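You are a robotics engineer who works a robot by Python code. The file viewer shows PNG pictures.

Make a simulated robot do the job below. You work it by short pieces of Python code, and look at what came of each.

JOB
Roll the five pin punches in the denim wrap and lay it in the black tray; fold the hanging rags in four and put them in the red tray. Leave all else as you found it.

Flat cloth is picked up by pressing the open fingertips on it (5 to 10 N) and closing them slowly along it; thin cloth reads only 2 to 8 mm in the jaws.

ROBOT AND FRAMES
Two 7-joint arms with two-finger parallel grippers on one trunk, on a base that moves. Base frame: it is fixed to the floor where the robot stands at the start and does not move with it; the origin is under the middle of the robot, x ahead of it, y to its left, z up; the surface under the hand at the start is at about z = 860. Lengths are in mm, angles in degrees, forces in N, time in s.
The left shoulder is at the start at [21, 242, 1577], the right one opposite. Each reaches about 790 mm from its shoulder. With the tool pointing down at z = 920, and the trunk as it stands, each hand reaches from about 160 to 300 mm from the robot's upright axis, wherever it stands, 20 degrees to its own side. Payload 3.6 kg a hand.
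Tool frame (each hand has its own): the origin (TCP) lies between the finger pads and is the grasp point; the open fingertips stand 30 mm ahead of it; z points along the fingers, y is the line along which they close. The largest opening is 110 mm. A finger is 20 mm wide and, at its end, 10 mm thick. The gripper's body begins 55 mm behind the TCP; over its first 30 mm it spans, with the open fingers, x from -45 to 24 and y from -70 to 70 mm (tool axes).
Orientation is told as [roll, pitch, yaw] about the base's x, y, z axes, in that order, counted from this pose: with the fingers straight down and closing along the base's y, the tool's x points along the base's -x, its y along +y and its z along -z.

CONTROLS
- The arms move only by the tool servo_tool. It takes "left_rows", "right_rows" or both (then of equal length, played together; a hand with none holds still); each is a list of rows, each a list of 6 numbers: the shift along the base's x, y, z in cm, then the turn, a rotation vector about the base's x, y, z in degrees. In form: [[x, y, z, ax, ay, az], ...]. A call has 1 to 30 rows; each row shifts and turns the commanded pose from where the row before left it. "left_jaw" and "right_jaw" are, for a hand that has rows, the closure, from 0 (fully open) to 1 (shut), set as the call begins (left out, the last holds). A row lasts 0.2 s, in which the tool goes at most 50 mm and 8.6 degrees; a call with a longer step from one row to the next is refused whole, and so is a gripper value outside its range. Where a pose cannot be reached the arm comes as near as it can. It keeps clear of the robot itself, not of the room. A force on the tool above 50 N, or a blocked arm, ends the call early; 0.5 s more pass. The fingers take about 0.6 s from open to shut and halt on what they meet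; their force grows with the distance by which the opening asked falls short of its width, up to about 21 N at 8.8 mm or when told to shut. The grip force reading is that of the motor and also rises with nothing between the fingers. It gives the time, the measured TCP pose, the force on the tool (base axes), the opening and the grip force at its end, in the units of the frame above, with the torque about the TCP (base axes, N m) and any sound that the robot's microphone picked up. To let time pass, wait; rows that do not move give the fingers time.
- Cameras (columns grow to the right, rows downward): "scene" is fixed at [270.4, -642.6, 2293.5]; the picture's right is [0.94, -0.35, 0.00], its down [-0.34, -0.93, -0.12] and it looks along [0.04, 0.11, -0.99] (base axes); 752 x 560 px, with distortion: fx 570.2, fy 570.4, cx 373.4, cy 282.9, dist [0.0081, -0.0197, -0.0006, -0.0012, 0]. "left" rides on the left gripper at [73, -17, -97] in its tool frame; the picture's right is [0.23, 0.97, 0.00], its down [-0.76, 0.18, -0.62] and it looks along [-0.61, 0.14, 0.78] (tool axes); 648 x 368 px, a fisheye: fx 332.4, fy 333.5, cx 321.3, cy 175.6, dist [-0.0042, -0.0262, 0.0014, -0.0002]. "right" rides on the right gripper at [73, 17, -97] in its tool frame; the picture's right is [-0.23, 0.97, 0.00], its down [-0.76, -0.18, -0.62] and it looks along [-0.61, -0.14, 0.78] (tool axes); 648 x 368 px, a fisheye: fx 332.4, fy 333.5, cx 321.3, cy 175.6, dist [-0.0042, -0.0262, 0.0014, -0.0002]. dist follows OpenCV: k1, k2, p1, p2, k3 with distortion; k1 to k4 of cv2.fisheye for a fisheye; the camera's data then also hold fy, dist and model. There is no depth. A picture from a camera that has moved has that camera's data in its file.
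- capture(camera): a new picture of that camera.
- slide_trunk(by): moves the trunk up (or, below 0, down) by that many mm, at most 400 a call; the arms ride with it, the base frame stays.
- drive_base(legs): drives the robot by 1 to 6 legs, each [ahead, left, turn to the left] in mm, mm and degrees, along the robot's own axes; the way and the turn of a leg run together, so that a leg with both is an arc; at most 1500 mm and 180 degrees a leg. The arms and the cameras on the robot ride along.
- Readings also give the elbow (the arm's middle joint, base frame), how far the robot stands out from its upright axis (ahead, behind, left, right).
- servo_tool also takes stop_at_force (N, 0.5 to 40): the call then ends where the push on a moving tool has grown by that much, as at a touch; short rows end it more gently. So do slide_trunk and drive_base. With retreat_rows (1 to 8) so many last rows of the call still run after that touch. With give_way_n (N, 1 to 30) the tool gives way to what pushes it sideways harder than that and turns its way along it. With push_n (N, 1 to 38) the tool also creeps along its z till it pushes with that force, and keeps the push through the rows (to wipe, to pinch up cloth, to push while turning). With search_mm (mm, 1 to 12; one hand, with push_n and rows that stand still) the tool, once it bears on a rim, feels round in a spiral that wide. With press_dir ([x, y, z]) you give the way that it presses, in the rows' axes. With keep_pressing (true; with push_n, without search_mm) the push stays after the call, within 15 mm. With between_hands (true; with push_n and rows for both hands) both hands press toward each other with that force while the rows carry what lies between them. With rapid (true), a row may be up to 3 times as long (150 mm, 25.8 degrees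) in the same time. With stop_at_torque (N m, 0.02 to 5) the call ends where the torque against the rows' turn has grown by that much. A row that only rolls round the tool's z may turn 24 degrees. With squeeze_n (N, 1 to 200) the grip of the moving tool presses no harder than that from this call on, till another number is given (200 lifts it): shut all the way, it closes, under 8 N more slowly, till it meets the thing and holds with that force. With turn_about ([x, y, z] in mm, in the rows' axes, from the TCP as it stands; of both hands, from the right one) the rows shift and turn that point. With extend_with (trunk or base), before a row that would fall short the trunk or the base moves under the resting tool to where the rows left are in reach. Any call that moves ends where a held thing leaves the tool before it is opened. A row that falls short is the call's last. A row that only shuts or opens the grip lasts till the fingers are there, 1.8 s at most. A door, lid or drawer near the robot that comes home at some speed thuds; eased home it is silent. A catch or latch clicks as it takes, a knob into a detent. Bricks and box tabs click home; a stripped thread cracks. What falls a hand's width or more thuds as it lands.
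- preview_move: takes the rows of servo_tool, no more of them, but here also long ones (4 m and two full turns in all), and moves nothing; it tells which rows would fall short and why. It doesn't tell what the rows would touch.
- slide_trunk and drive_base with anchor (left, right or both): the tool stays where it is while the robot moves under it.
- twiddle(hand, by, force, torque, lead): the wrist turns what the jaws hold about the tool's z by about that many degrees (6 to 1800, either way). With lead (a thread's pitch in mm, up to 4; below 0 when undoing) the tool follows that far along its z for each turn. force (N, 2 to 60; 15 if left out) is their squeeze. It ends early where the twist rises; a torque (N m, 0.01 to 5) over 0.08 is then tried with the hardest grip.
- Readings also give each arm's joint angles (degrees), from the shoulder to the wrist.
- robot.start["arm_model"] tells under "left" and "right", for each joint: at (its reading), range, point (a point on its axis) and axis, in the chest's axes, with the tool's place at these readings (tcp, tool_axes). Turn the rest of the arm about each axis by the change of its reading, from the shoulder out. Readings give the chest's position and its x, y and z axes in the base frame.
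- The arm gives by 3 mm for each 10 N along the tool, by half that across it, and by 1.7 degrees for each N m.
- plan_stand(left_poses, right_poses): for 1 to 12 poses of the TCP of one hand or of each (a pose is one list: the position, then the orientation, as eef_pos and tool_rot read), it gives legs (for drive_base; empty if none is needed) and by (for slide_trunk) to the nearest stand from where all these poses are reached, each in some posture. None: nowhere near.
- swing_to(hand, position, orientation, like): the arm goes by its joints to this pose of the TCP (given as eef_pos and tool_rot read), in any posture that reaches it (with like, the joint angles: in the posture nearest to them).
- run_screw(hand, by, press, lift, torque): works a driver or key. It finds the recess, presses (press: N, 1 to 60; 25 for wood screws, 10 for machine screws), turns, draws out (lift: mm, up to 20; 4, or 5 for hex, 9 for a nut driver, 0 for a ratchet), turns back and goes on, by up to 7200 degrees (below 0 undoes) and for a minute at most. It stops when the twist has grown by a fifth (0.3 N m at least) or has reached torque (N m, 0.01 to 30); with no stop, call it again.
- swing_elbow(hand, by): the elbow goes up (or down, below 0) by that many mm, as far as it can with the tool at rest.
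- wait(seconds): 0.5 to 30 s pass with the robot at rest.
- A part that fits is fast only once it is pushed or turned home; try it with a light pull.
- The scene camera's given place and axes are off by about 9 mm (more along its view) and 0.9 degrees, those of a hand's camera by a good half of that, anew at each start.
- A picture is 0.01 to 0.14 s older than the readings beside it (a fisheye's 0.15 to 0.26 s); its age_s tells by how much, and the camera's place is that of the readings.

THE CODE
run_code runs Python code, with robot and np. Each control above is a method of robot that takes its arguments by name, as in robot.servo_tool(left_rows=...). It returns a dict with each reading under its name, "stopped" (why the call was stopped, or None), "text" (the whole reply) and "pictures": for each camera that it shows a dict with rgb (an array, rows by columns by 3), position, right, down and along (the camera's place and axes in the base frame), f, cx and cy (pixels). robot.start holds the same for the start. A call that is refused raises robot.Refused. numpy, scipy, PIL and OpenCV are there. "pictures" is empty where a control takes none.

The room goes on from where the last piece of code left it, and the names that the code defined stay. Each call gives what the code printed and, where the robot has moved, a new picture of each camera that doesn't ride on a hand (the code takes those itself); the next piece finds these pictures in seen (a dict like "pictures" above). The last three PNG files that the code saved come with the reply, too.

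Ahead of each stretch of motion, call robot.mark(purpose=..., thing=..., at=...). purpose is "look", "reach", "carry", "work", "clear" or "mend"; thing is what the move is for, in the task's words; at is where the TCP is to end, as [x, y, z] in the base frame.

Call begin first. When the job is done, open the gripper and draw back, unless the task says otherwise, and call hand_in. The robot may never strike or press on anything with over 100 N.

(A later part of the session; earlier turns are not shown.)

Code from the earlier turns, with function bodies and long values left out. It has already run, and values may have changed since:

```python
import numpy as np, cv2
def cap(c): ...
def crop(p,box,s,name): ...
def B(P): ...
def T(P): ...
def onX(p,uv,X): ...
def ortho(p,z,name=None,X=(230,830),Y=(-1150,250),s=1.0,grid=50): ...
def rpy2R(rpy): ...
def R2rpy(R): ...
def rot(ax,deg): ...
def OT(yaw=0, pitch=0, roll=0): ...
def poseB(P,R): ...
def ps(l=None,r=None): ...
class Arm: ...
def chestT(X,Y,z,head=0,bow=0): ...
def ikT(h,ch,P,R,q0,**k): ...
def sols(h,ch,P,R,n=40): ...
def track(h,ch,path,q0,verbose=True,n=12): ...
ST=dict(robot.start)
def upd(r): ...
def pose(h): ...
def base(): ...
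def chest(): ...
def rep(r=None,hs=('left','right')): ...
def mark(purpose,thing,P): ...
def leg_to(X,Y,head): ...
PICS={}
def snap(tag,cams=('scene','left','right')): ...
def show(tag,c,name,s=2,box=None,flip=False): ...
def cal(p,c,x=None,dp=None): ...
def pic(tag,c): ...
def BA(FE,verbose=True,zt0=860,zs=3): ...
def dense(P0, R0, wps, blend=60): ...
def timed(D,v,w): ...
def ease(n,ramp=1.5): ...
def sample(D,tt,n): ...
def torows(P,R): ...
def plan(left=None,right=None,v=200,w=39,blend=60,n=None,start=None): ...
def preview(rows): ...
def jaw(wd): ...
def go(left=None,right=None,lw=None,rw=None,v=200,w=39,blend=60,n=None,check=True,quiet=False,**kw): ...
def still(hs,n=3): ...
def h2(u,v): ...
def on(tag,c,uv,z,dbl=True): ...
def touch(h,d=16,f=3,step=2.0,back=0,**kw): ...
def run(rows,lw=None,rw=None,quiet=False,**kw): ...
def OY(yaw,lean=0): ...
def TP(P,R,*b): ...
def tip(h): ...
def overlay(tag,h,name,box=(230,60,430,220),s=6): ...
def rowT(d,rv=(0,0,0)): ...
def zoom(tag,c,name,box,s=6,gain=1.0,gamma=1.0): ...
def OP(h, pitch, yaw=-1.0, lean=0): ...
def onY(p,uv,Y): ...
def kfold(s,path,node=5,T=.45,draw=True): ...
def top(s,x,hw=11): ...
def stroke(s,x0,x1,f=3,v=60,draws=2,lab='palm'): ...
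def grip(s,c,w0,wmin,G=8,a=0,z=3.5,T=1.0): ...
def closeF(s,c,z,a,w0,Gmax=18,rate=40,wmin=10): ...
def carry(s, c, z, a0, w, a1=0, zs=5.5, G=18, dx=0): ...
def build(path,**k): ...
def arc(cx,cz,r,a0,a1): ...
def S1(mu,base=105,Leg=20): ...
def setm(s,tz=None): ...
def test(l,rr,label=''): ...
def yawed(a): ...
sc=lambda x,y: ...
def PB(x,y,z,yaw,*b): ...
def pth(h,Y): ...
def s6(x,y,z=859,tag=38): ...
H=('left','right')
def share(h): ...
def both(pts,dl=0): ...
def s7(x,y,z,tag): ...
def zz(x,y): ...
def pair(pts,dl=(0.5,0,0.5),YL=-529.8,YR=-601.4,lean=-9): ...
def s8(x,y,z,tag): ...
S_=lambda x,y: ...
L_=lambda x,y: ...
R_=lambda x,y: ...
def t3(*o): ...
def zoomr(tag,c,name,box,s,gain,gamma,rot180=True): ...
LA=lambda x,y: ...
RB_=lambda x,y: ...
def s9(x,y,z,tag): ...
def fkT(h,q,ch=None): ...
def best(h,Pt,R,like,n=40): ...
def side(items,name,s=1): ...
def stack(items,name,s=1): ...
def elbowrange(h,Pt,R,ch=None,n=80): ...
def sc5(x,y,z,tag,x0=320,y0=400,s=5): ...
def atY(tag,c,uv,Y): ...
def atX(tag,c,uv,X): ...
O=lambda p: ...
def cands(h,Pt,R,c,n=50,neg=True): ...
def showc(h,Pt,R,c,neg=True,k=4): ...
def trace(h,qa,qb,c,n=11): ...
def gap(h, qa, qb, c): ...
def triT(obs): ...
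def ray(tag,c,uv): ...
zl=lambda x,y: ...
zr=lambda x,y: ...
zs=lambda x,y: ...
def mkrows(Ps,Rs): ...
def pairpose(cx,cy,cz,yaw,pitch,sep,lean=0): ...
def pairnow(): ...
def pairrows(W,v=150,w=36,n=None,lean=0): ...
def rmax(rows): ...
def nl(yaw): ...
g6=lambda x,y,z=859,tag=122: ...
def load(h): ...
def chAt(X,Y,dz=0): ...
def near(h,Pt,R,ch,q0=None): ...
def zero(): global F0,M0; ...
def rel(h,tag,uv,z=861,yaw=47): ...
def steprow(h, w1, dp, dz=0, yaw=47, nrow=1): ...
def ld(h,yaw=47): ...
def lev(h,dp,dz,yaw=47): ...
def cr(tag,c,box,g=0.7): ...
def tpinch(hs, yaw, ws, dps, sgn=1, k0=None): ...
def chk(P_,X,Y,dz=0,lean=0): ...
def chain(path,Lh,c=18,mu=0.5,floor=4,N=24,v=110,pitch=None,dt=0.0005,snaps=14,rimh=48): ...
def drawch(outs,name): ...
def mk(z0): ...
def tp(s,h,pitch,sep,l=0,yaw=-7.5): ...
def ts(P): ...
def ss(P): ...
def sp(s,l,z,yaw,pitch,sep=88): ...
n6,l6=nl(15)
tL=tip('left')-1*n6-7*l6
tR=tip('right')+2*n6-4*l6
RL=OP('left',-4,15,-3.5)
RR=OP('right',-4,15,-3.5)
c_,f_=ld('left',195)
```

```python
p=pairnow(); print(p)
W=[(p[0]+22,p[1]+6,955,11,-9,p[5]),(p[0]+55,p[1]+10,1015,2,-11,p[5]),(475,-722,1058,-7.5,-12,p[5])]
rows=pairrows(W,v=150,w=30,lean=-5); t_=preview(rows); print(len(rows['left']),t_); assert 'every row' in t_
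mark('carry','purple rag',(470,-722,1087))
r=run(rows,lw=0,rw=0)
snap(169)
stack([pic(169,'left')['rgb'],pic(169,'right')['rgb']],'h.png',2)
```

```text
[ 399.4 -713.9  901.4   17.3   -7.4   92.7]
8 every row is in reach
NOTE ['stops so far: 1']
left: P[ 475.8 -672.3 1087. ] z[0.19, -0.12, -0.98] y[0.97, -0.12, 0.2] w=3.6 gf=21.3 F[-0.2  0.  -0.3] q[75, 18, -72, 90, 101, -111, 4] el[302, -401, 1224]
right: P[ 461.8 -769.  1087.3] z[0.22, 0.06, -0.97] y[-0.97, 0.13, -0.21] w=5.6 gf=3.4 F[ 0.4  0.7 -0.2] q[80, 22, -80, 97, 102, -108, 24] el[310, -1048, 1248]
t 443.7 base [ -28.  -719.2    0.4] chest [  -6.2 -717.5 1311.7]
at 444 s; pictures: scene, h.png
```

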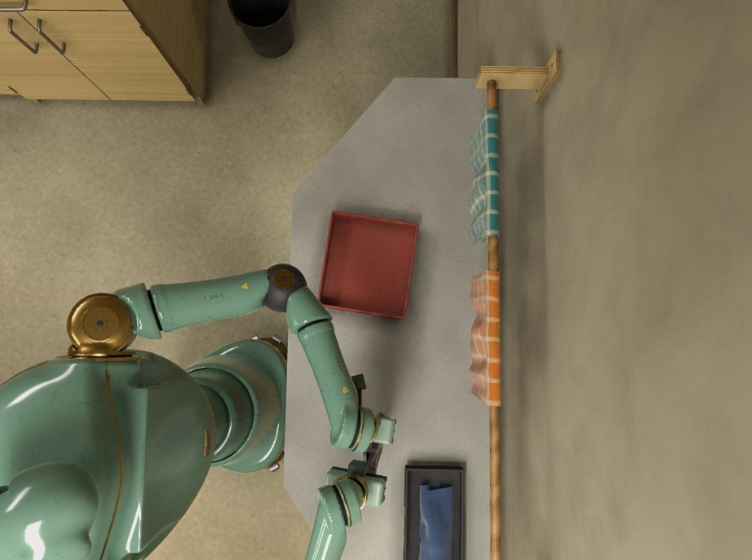

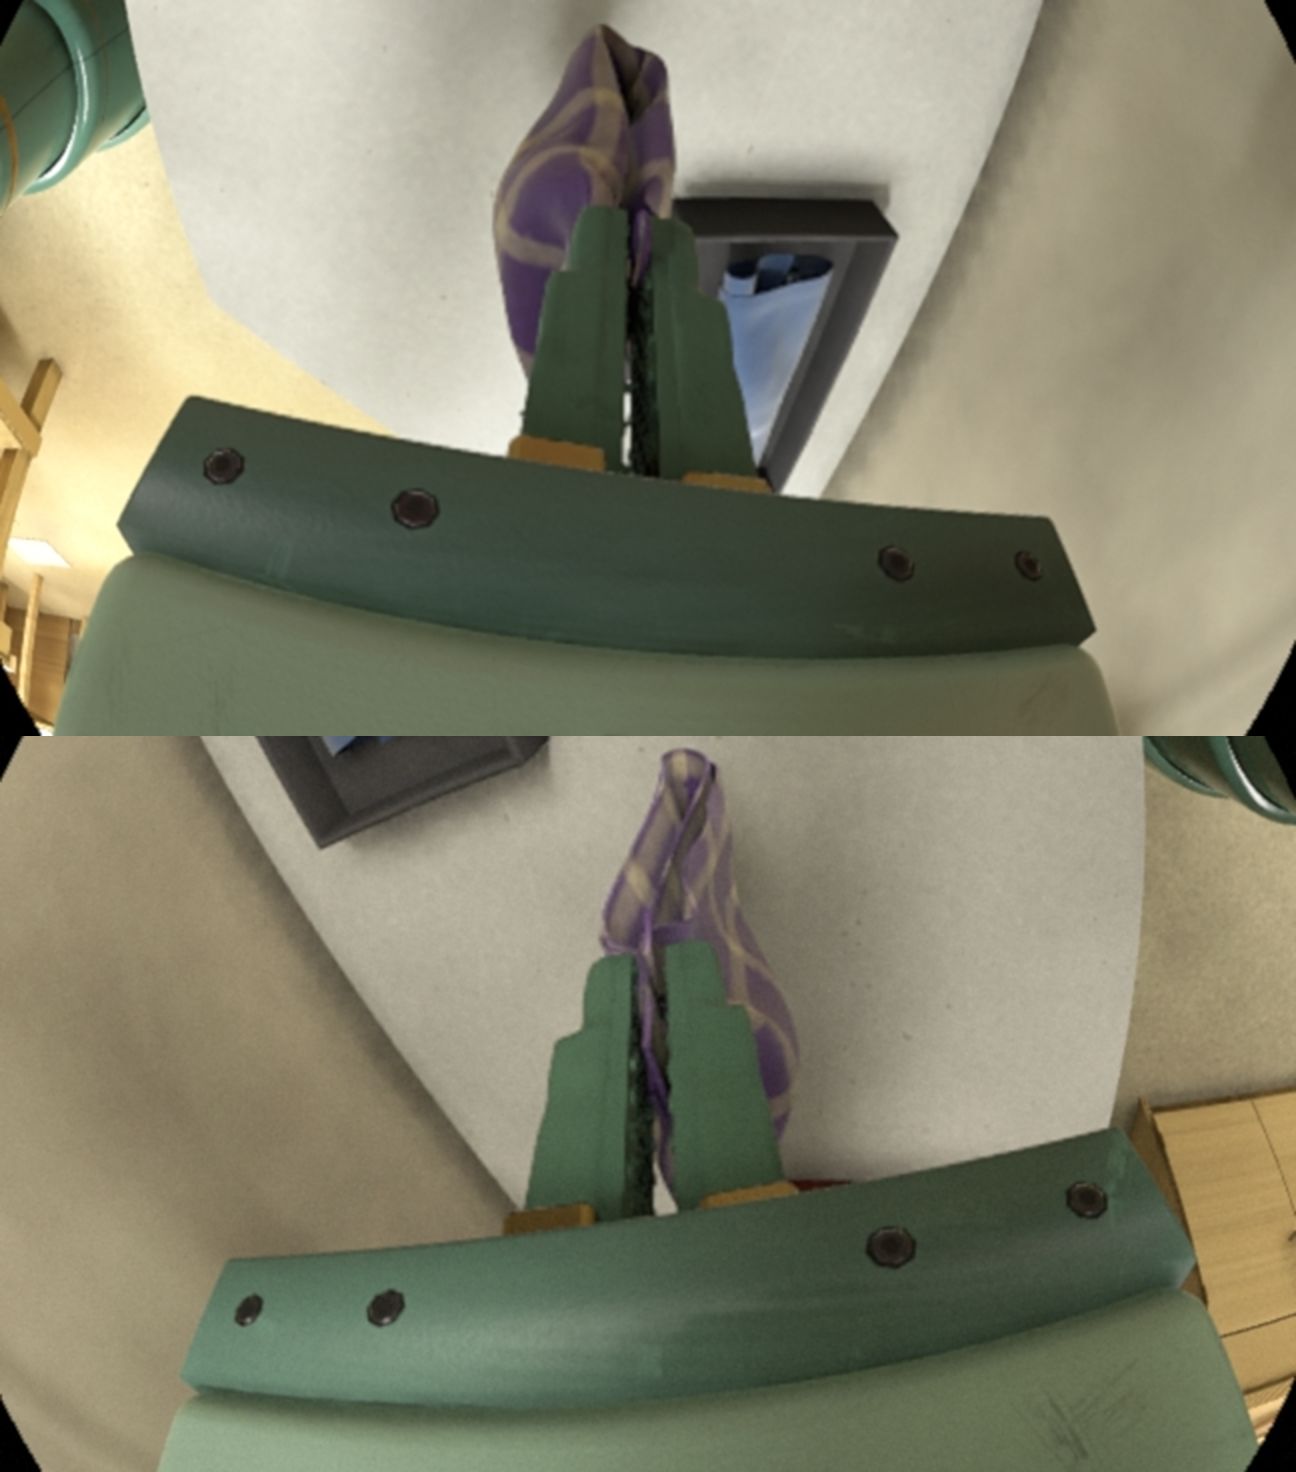

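```python
b=base(); p=pairnow(); tgt=tp(76,200,-12,p[5],10)
mark('carry','purple rag',np.array(tp(-50,20,-12,p[5],10)[:3])+[-6,0,30])
r=upd(robot.drive_base(legs=[leg_to(b[0]+tgt[0]-p[0],b[1]+tgt[1]-p[1],0)])); print(base(),pairnow())
W=[tp(76,160,-12,p[5],10),tp(66,132,-12,p[5],10),tp(34,116,-13,p[5],10),tp(-8,82,-14,p[5],10),tp(-36,46,-15,p[5],10),tp(-48,20,-15,p[5],10)]
rows=pairrows(W,v=95,w=30,lean=-5); t_=preview(rows); print(len(rows['left']),t_); assert 'every row' in t_
r=run(rows)
snap(170)
stack([pic(170,'left')['rgb'],pic(170,'right')['rgb']],'h.png',2)
zoom(170,'scene','z.png',(290,190,450,340),6,gamma=0.8)
```

```text
(np.float64(28.135276037426973), np.float64(-309.365118011546), 0.3999999999999986) [ 530.7 -314.2 1057.5   -7.7  -11.9   92.1]
14 every row is in reach
NOTE ['stops so far: 1']
left: P[ 409.4 -239.5  907.2] z[0.24, -0.12, -0.96] y[0.96, -0.13, 0.26] w=3.6 gf=21.0 F[-0.2 -0.3  0.2] q[50, 29, -82, 108, 66, -94, 9] el[277, 59, 1117]
right: P[ 396.4 -336.3  906.6] z[0.27, 0.05, -0.96] y[-0.96, 0.13, -0.26] w=5.6 gf=4.1 F[0.4 0.7 0.2] q[58, 21, -94, 106, 68, -98, 38] el[318, -631, 1136]
t 450.4 base [  28.1 -309.3    0.4] chest [  49.  -309.3 1312.1]
at 451 s; pictures: scene, h.png, z.png
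```

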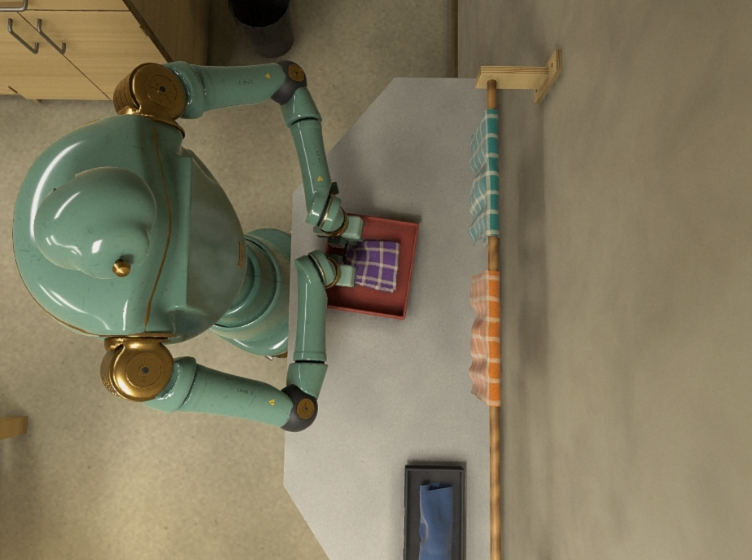

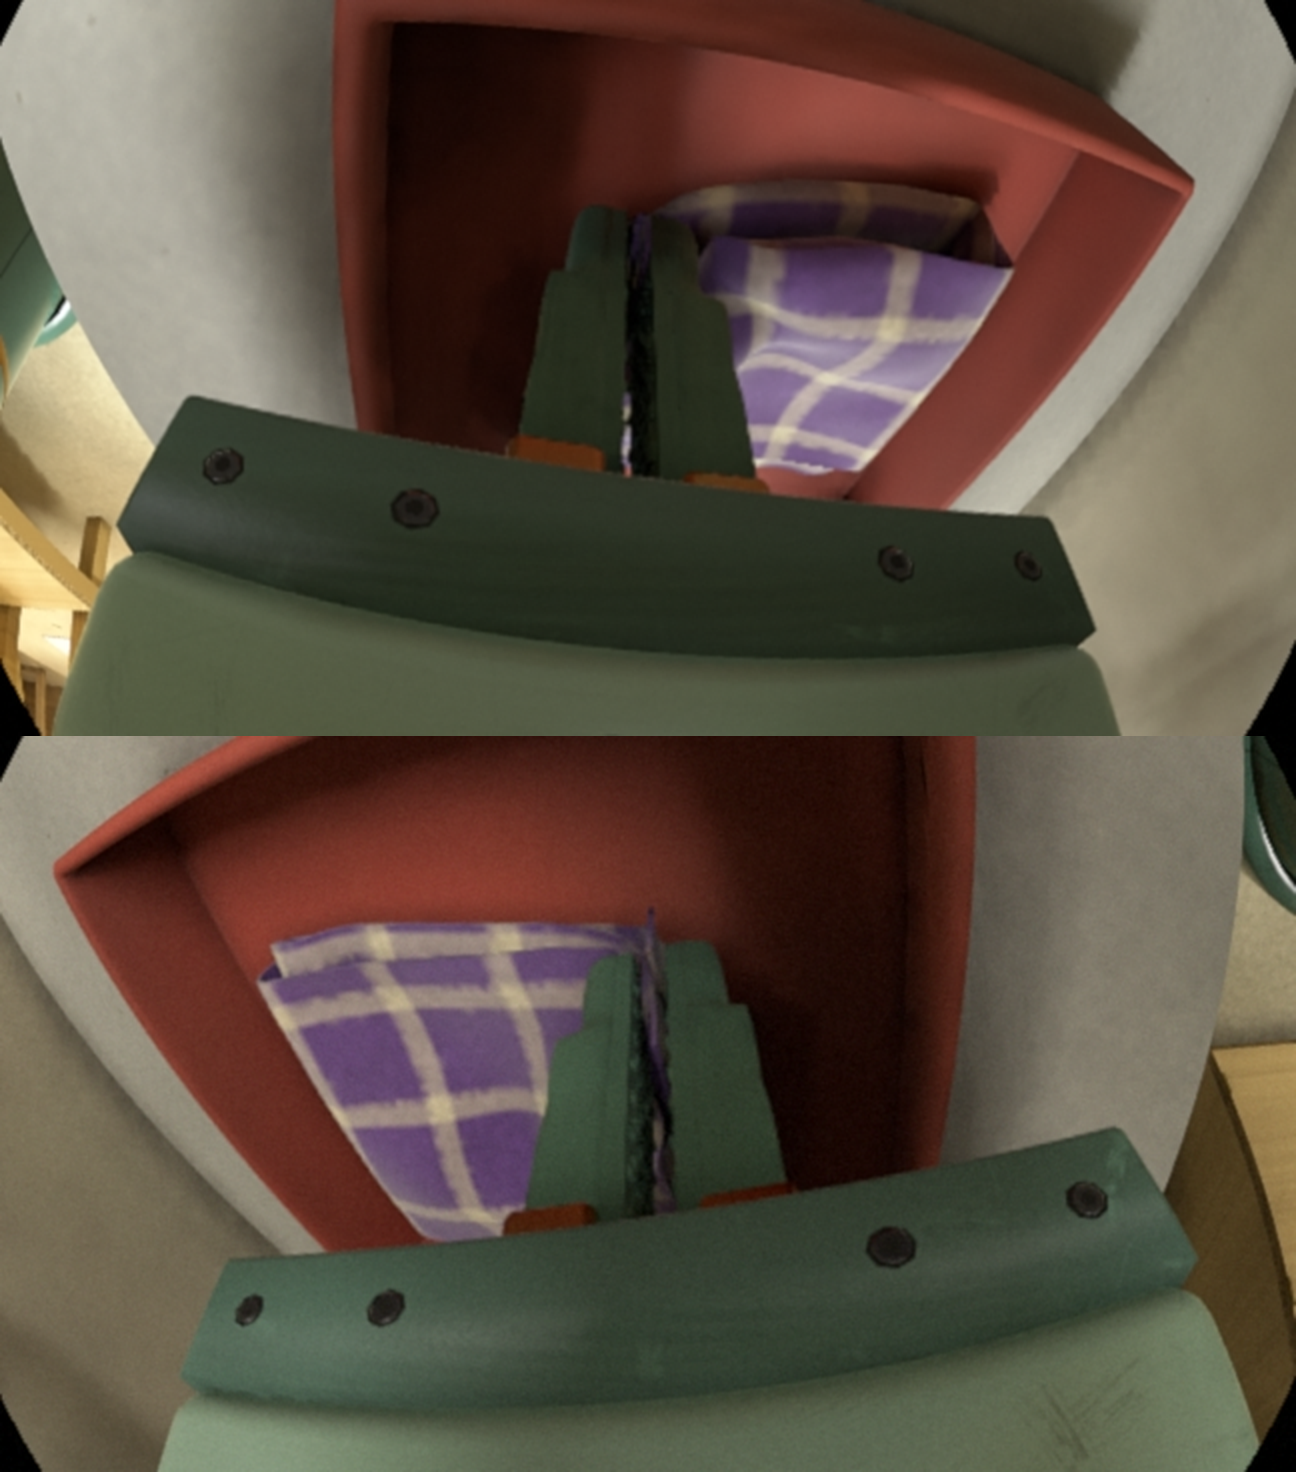

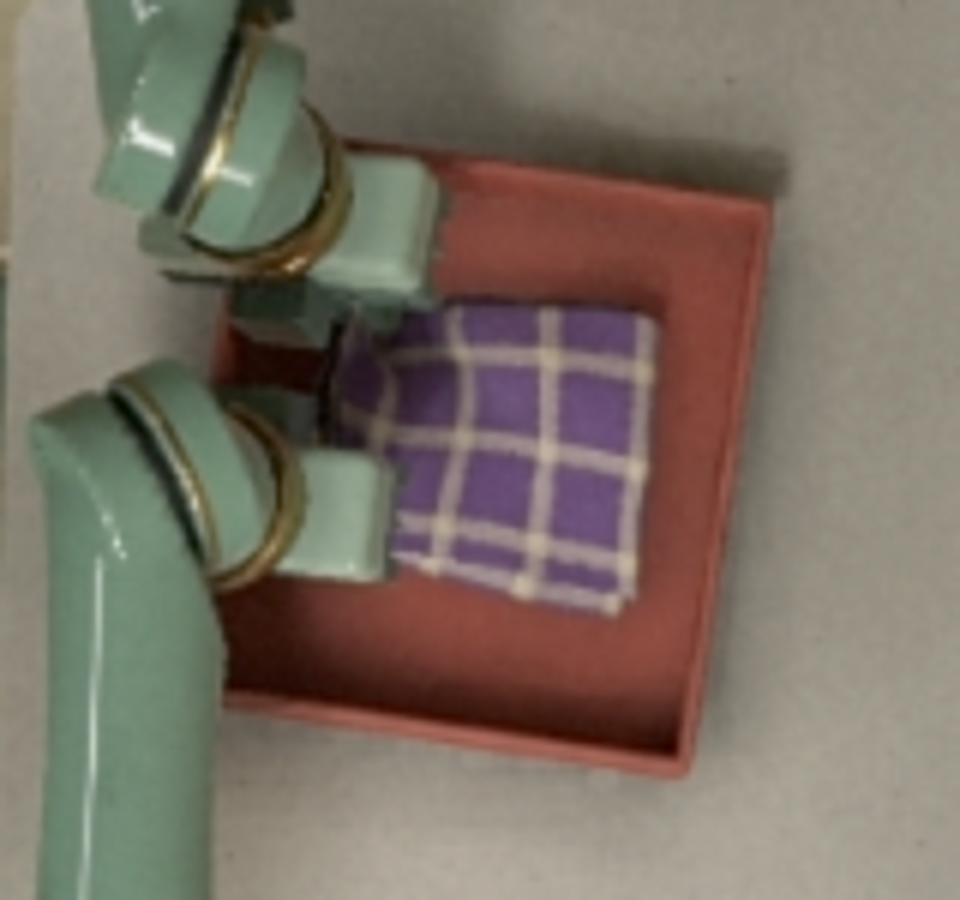

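```python
p=pairnow()
W=[tp(-53,26,-14,p[5],10),tp(-58,48,-14,p[5]+4,10),tp(-58,90,-15,p[5]+20,10)]
rows=pairrows(W,v=70,w=30,lean=-5); rows={h:[rowT([0,0,0])]+x for h,x in rows.items()}
t_=preview(rows); print(len(rows['left']),t_); assert 'every row' in t_
mark('clear','purple rag',np.array(W[-1][:3])+[-6,0,30])
r=run(rows,lw=30,rw=30)
snap(171)
stack([pic(171,'left')['rgb'],pic(171,'right')['rgb']],'h.png',2)
zoom(171,'scene','z.png',(290,190,450,340),6,gamma=0.8)
```

```text
8 every row is in reach
NOTE ['stops so far: 1']
left: P[ 400.6 -229.9  976.8] z[0.24, -0.12, -0.96] y[0.96, -0.13, 0.25] w=30.4 gf=0.1 F[-0.3  0.1  0. ] q[57, 32, -80, 119, 78, -105, 17] el[294, 75, 1149]
right: P[ 385.4 -346.4  976.8] z[0.27, 0.06, -0.96] y[-0.96, 0.13, -0.26] w=29.4 gf=0.1 F[ 0.2  0.2 -0.1] q[65, 24, -92, 118, 80, -108, 47] el[335, -646, 1171]
t 457.5 base [  28.1 -309.3    0.4] chest [  48.9 -309.4 1312.1]
at 457 s; pictures: scene, h.png, z.png
```

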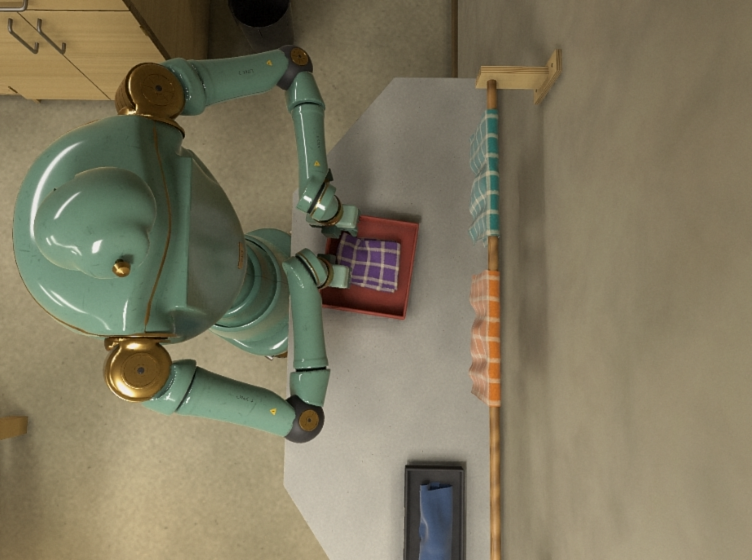

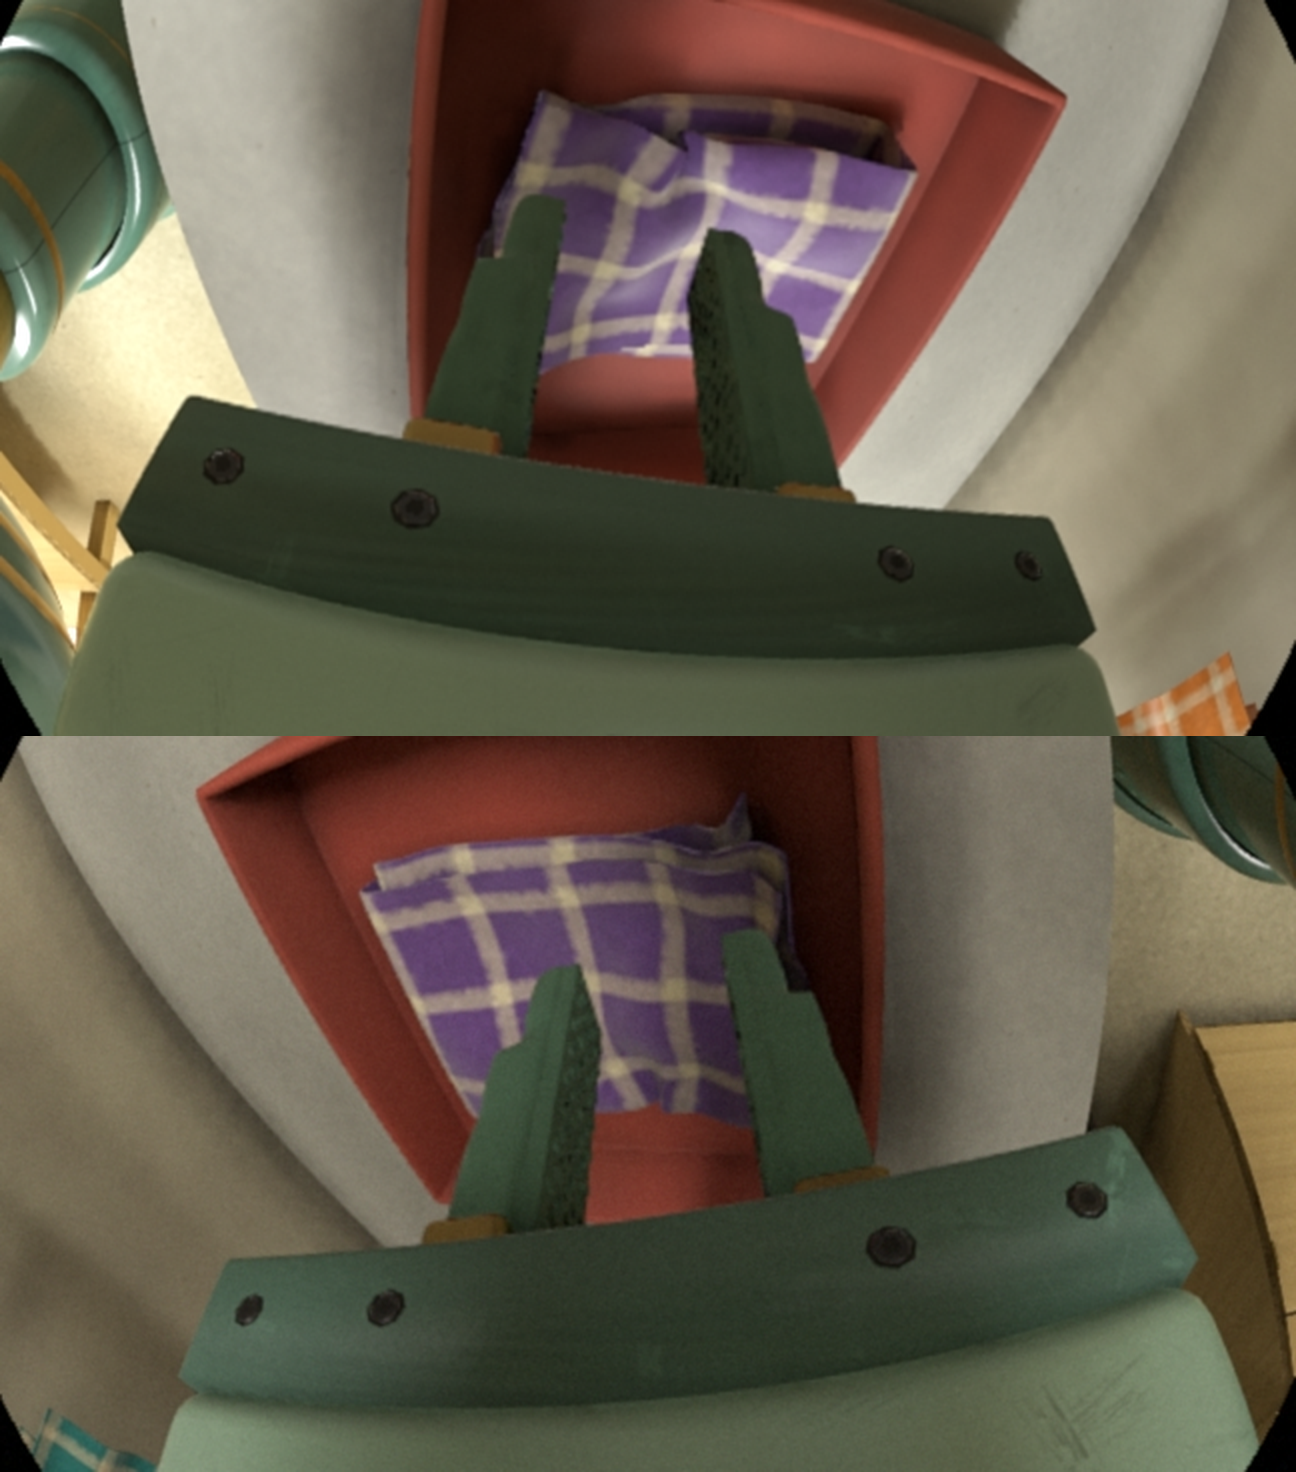

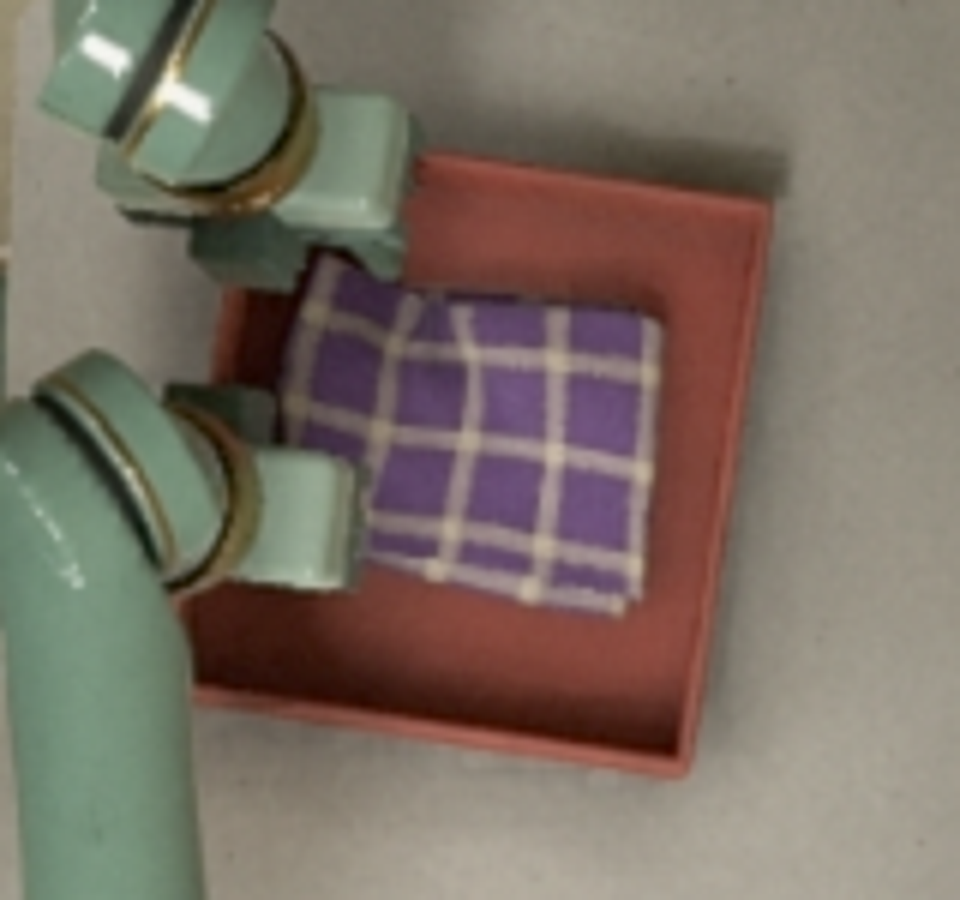

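```python
print('orange right rail',atX(155,'right',(122,997-736),678), atX(155,'left',(975,455),678))
print('orange left rail',triT([(156,'left',(1000,432)),(156,'right',(205,1088-736))]))
print('orange front right',triT([(155,'right',(460,752-736)),(155,'left',(753,197))]))
print('orange back right',atY(155,'right',(373,787-736),-599))
print('orange front left',triT([(156,'left',(740,142)),(156,'right',(528,822-736))]))
print('orange back left',atY(156,'left',(813,195),-372), triT([(156,'left',(813,195)),(158,'left',(1250,617))]))
print('teal right rail',triT([(156,'left',(1092,348)),(156,'right',(303,1190-736))]))
print('teal front right',triT([(156,'left',(778,42)),(156,'right',(567,933-736))]))
for x,y in [(1160,483),(1160,280)]: print(sc5(x,y,1285,156,300,190,6))
for x,y in [(997,811),(997,541),(997,474),(997,220)]: print(on(126,'scene',[(x,y)],1285))
stack([pic(116,'left')['rgb'],pic(116,'right')['rgb']],'h.png',1.5)
stack([pic(119,'left')['rgb'],pic(119,'right')['rgb']],'h2.png',1.5)
print(PICS[116,'left']['st']['robot x, y, heading'],T(PICS[116,'left']['st']['chest position']),PICS[116,'left']['st']['left_joint angles'],PICS[116,'left']['st']['right_joint angles'])
```

```text
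orange right rail [ 678.  -612.2 1285.8] [ 678.  -608.2 1286.7]
orange left rail (array([ 685.7, -371.1, 1286.1]), [0.9, 0.9])
orange front right (array([ 669.7, -599.1, 1113.1]), [0.3, 0.3])
orange back right [ 729.2 -599.  1124.8]
orange front left (array([ 675.9, -359.2, 1111.2]), [0.2, 0.2])
orange back left [ 698.5 -372.  1146. ] (array([ 697.1, -370.3, 1147.1]), [0.3, 0.3])
teal right rail (array([ 688.3, -311.7, 1288.2]), [2.1, 2.1])
teal front right (array([ 678.2, -300.7, 1117.6]), [0.2, 0.2])
[ 685.7 -368.2 1285. ]
[ 686.3 -307.1 1285. ]
[[ 692.2 -604.1 1285. ]]
[[ 694.9 -368.1 1285. ]]
[[ 695.6 -307.6 1285. ]]
[[ 698.2  -71.2 1285. ]]
[-185.6, -714.0, -21.0] [ 103.1 -735.5 1316.2] [87.1, 22.3, -91.3, 107.7, 23.4, -103.4, 34.3] [76.8, 39.5, -80.7, 116.1, 11.3, -89.2, 22.6]
at 457 s; pictures: h.png, h2.png
```

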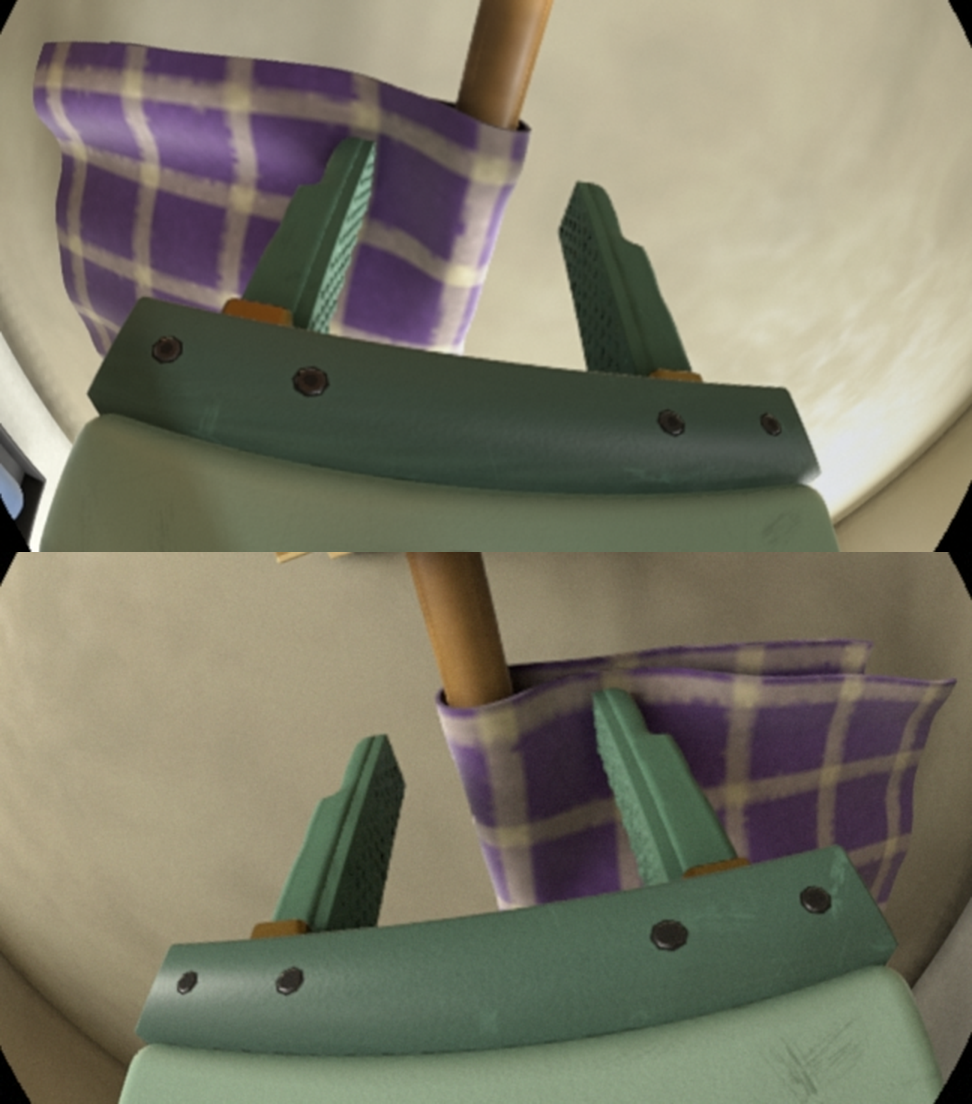

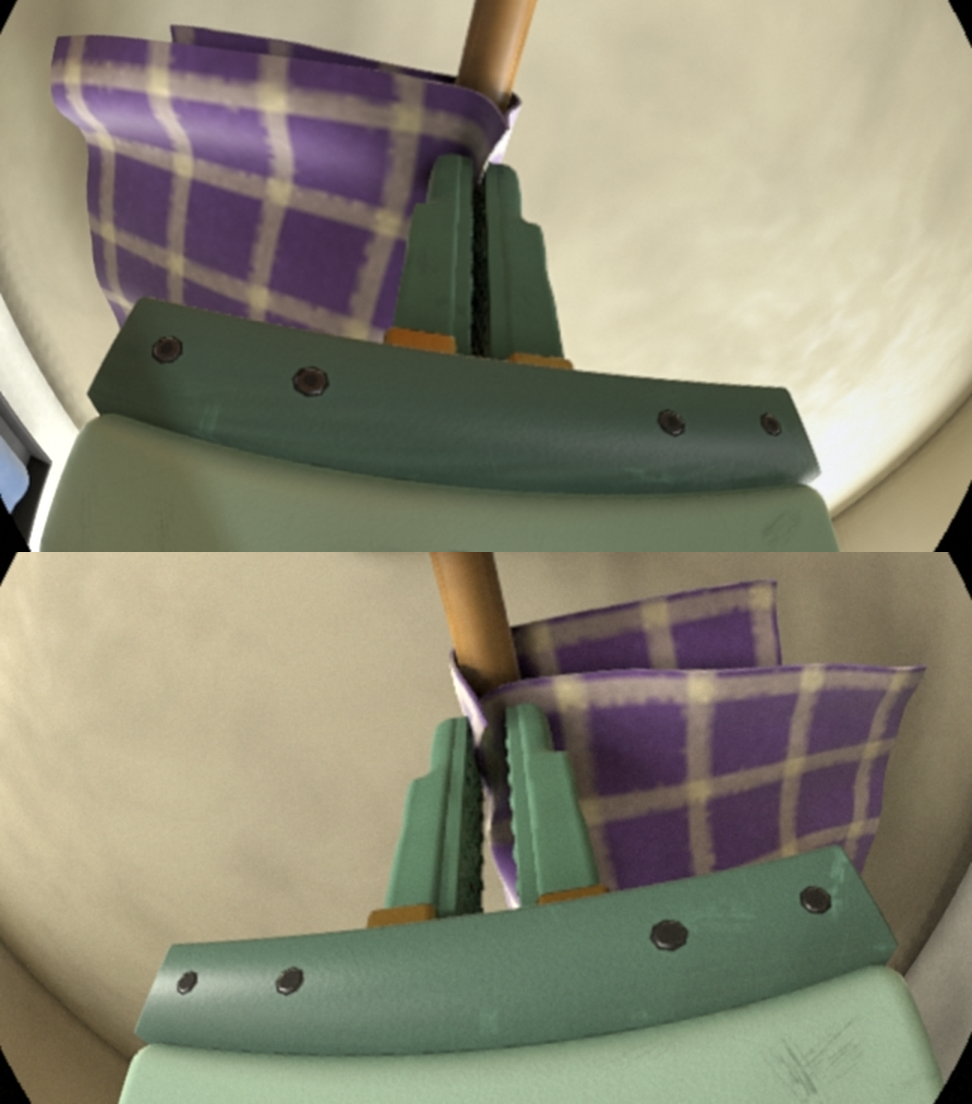

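```python
SC=np.array([425.,-625.,0]); nS,lS=nl(12)
def up(u,v,z,yaw,pitch,sep): return tuple(SC+u*nS+v*lS+[0,0,z])+(yaw,pitch,sep)
for X,Y in [(35,-610)]:
    for P_ in [(692,-488,1278,0,-93,193),up(190,0,1030,12,-40,208),up(-66,0,868,12,-14,208),up(0,-112,861,-78,3,140),up(0,0,975,-78,-5,140),up(0,95,875,-78,-20,140),up(0,112,861,-78,-4,140)]:
        print(np.round(P_)); chk(P_,X,Y)
```

```text
[ 692 -488 1278    0  -93  193]
   left ([70, 45, -68, 107, 7, -68, 9], np.float64(0.0), np.float64(0.0), [296.0, -165.0, 1226.0])
   right ([95, 7, -100, 86, 26, -96, 40], np.float64(0.1), np.float64(0.0), [391.0, -858.0, 1314.0])
[ 611. -585. 1030.   12.  -40.  208.]
   left ([66, 27, -77, 103, 62, -109, 27], np.float64(0.0), np.float64(0.0), [334.0, -249.0, 1185.0])
   right ([72, 28, -82, 94, 60, -80, -6], np.float64(0.1), np.float64(0.0), [351.0, -968.0, 1210.0])
[ 360. -639.  868.   12.  -14.  208.]
   left ([47, 25, -90, 117, 68, -116, 51], np.float64(0.1), np.float64(0.0), [273.0, -259.0, 1096.0])
   right ([56, 40, -96, 119, 63, -90, 13], np.float64(0.0), np.float64(0.0), [283.0, -1028.0, 1154.0])
[ 448. -735.  861.  -78.    3.  140.]
   left ([63, -21, -81, 30, 83, -89, -88], np.float64(20.8), np.float64(3.2), [319.0, -504.0, 1173.0])
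   right ([52, 39, -85, 110, 82, -94, 89], np.float64(0.0), np.float64(0.0), [278.0, -1023.0, 1142.0])
[ 425. -625.  975.  -78.   -5.  140.]
   left ([69, 11, -78, 83, 101, -108, -65], np.float64(0.0), np.float64(0.0), [359.0, -333.0, 1188.0])
   right ([74, 17, -94, 114, 108, -116, 125], np.float64(0.0), np.float64(0.0), [368.0, -910.0, 1208.0])
[ 405. -532.  875.  -78.  -20.  140.]
   left ([56, 34, -80, 93, 85, -72, -91], np.float64(0.0), np.float64(0.0), [292.0, -216.0, 1147.0])
   right ([60, -12, -101, 77, 101, -125, 128], np.float64(0.1), np.float64(0.0), [325.0, -756.0, 1143.0])
[ 402. -515.  861.  -78.   -4.  140.]
   left ([58, 27, -83, 88, 87, -91, -80], np.float64(0.0), np.float64(0.0), [311.0, -250.0, 1145.0])
   right ([54, -3, -93, 86, 86, -111, 116], np.float64(0.1), np.float64(0.0), [317.0, -802.0, 1114.0])
at 457 s; pictures: none, as the robot has not moved
```

```python
mark('reach','orange rag',(615,-488,1278))
r=upd(robot.drive_base(legs=[leg_to(50,-510,0)])); print(base(),pairnow())
W=[(470,-490,1090,-3,-45,165),(580,-488,1255,0,-86,190),(645,-488,1278,0,-93,193)]
rows=pairrows(W,v=200,w=38,lean=0); t_=preview(rows); print(len(rows['left']),rmax(rows),t_); assert 'every row' in t_
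r=run(rows,lw=60,rw=60)
snap(172)
stack([pic(172,'left')['rgb'],pic(172,'right')['rgb']],'h.png',2)
zoom(172,'scene','z.png',(300,190,520,420),4,gamma=0.8)
```

```text
(np.float64(48.57310038936339), np.float64(-510.500160547051), 0.3999999999999986) [ 423.7 -492.8  948.    -7.7  -14.9  112.2]
13 {'left': (13, 38, np.float64(8.1)), 'right': (13, 38, np.float64(7.9))} every row is in reach
NOTE ['stops so far: 1']
left: P[ 615.5 -390.5 1276.9] z[1.0, -0.0, 0.05] y[-0.05, -0.0, 1.0] w=59.4 gf=0.1 F[-3.5 -2.9  0.7] q[86, 36, -90, 118, 20, -99, 31] el[358, -109, 1276]
right: P[ 615.5 -583.6 1277.3] z[1.0, 0.0, 0.05] y[0.05, 0.0, -1.0] w=59.4 gf=0.0 F[ 1.3  0.6 -0.4] q[102, 25, -108, 114, 32, -107, 51] el[384, -859, 1348]
t 462.6 base [  48.6 -510.5    0.4] chest [  72.2 -510.4 1312.5]
at 463 s; pictures: scene, h.png, z.png
```

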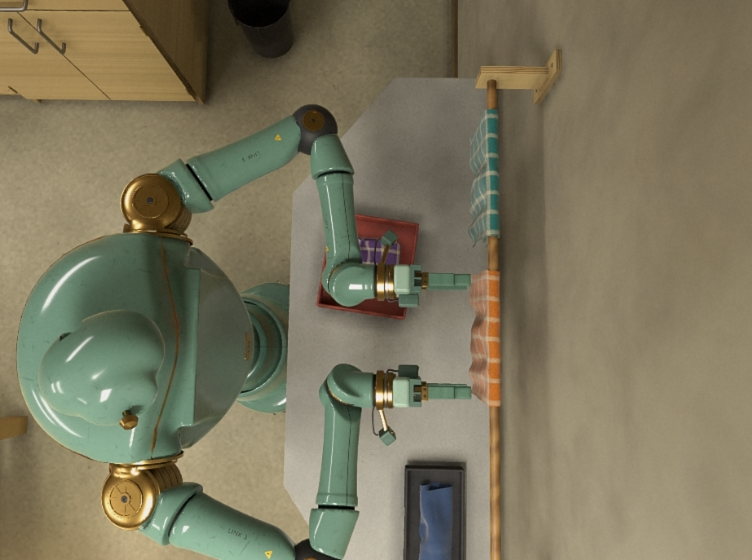

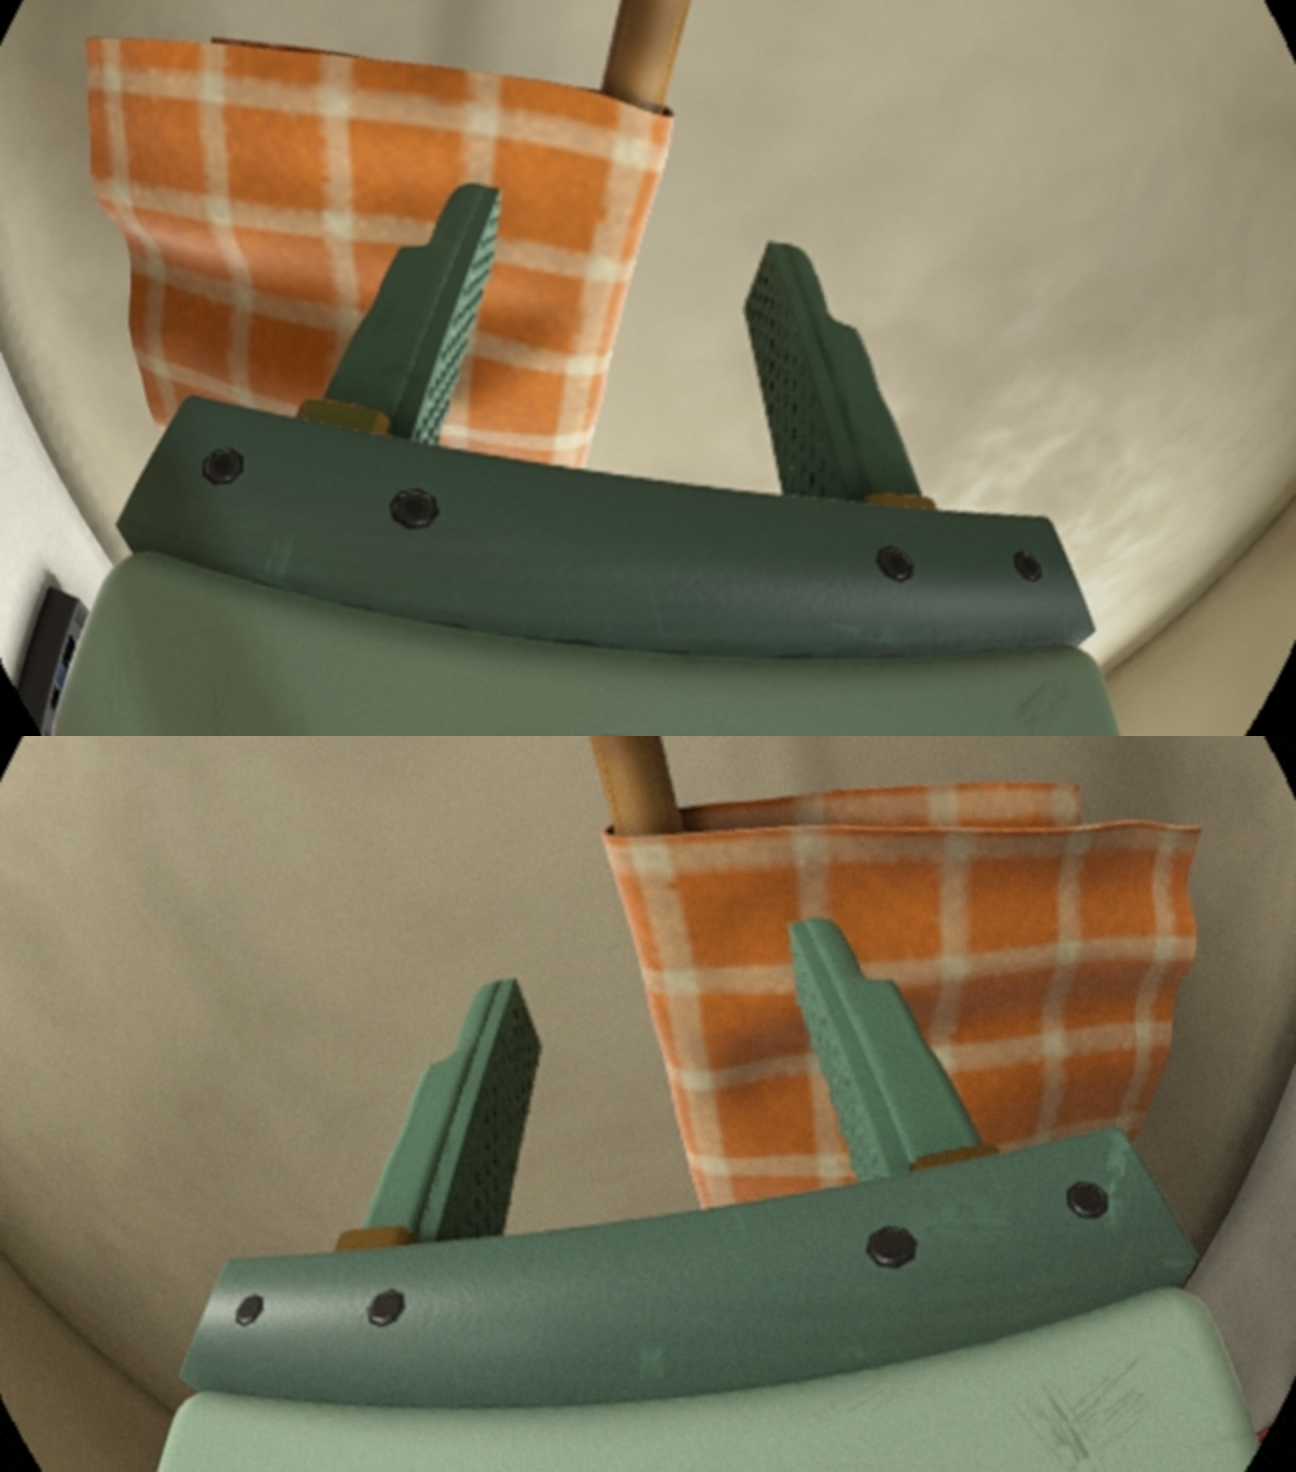

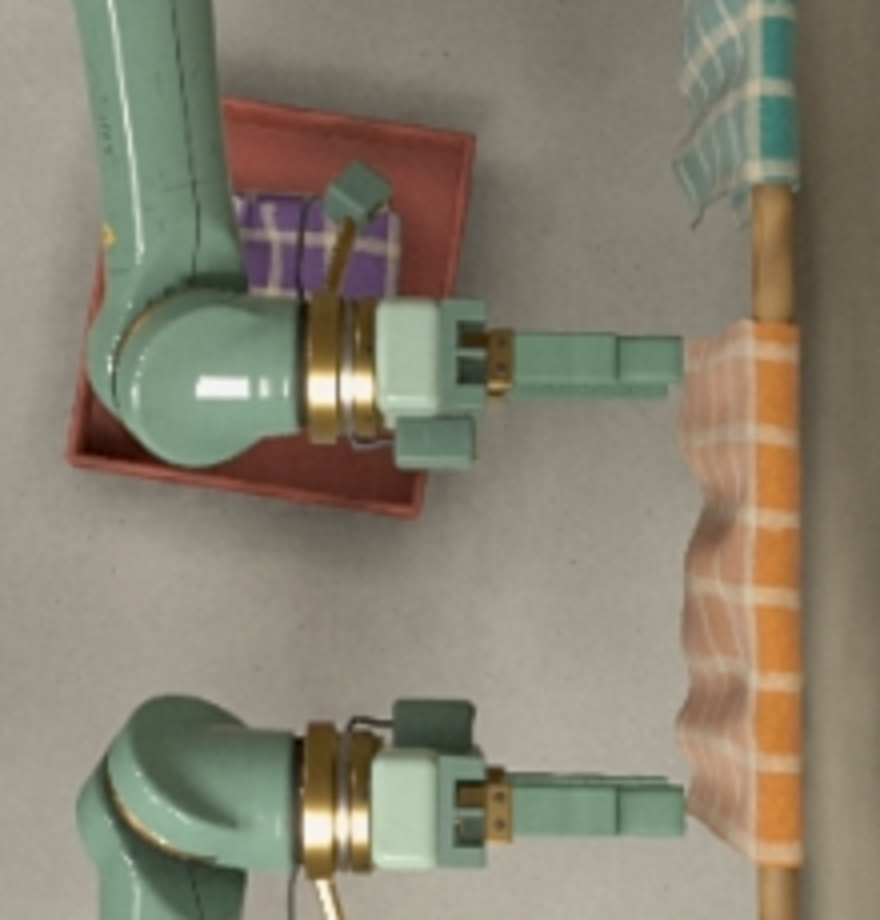

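```python
print('116 forces',T(PICS[116,'left']['st']['left_force']),T(PICS[116,'left']['st']['right_force']), 'now',T(ST['left_force']),ST['left_torque'])
print('L edge',atX(172,'left',(632,103),677),'rail',atX(172,'left',(604,90),687),atX(172,'left',(668,98),687),tip('left'))
print('R edge',atX(172,'right',(645,836-736),677),'rail',atX(172,'right',(613,826-736),687),atX(172,'right',(680,820-736),687),tip('right'))
print('purple L',atX(116,'left',(660,165),677),atX(116,'left',(612,135),687),atX(116,'left',(694,160),687))
print('purple R',atX(116,'right',(630,208),677),atX(116,'right',(592,185),687),atX(116,'right',(680,178),687))
for x,y in [(775,322),(775,866),(683,358),(684,810),(752,300),(792,300)]: print(sc5(x,y,1285 if x>700 else 1318,172,300,190,4))
print('front corners',atX(172,'left',(87,38),675),atX(172,'right',(1201,828-736),670))
```

```text
116 forces [-2.8 -2.6  0.8] [ 0.7  0.8 -0.9] now [-3.5 -2.9  0.7] [-0.06, 0.19, 0.39]
L edge [ 677.  -372.1 1277.8] rail [ 687.  -373.1 1270.7] [ 687.  -371.9 1288.1] [ 645.5 -390.5 1278.4]
R edge [ 677.  -610.6 1278.1] rail [ 687.  -612.  1286.7] [ 687.  -610.  1269.6] [ 645.5 -583.5 1278.9]
purple L [ 677.  -665.8 1280.8] [ 687.  -665.3 1271.3] [ 687.  -667.3 1289.1]
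purple R [ 677.  -904.9 1277.7] [ 687.  -906.5 1285.9] [ 687.  -904.7 1268.7]
[ 686.4 -368.2 1285. ]
[ 684.  -605.9 1285. ]
[ 640.1 -388.7 1318. ]
[ 639.4 -580.  1318. ]
[ 676.3 -358.5 1285. ]
[ 694.1 -358.3 1285. ]
front corners [ 675.  -362.4 1111.1] [ 670.  -602.1 1119.9]
at 463 s; pictures: none, as the robot has not moved
```

```python
def railgrip(name,cy,sep,X=694,z=1278.5):
    mark('reach',name,(X-30,cy,z))
    rows=pairrows([(X,cy,z,0,-93,sep)],v=80); t_=preview(rows); assert 'every row' in t_,t_
    r=run(rows,quiet=True); print(pairnow().round(1),[T(ST[h+'_force']) for h in H])
    mark('work',name,(X-54,cy,z))
    r=run({h:[rowT([0,0,0])] for h in H},lw=0,rw=0,squeeze_n=8,quiet=True); print(ST['t'],[(ST[h+'_gripper_width'],ST[h+'_finger_force']) for h in H])
railgrip('orange rag',-491.3,198.5)
snap(173,H)
stack([pic(173,'left')['rgb'],pic(173,'right')['rgb']],'h.png',1.5); rep()
```

```text
NOTE ['stops so far: 1']
[ 693.8 -491.3 1277.4   -0.   -93.2  197.3] [array([-3.4, -2.5,  1.2]), array([ 1. ,  0.6, -0.6])]
NOTE ['stops so far: 1']
466.6 [(20.1, 7.0), (21.4, 8.2)]
left: P[ 663.7 -391.9 1275.7] z[1.0, -0.0, 0.05] y[-0.05, -0.0, 1.0] w=20.1 gf=7.0 F[-3.8 -2.4  0.8] q[88, 33, -92, 107, 17, -88, 30] el[367, -124, 1286]
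right: P[ 663.7 -590.7 1276.4] z[1.0, 0.0, 0.05] y[0.05, -0.0, -1.0] w=21.4 gf=8.2 F[1.9 0.7 1.1] q[104, 24, -111, 104, 28, -95, 48] el[386, -852, 1356]
t 466.6 base [  48.6 -510.5    0.4] chest [  72.4 -510.3 1312. ]
at 467 s; pictures: scene, h.png
```

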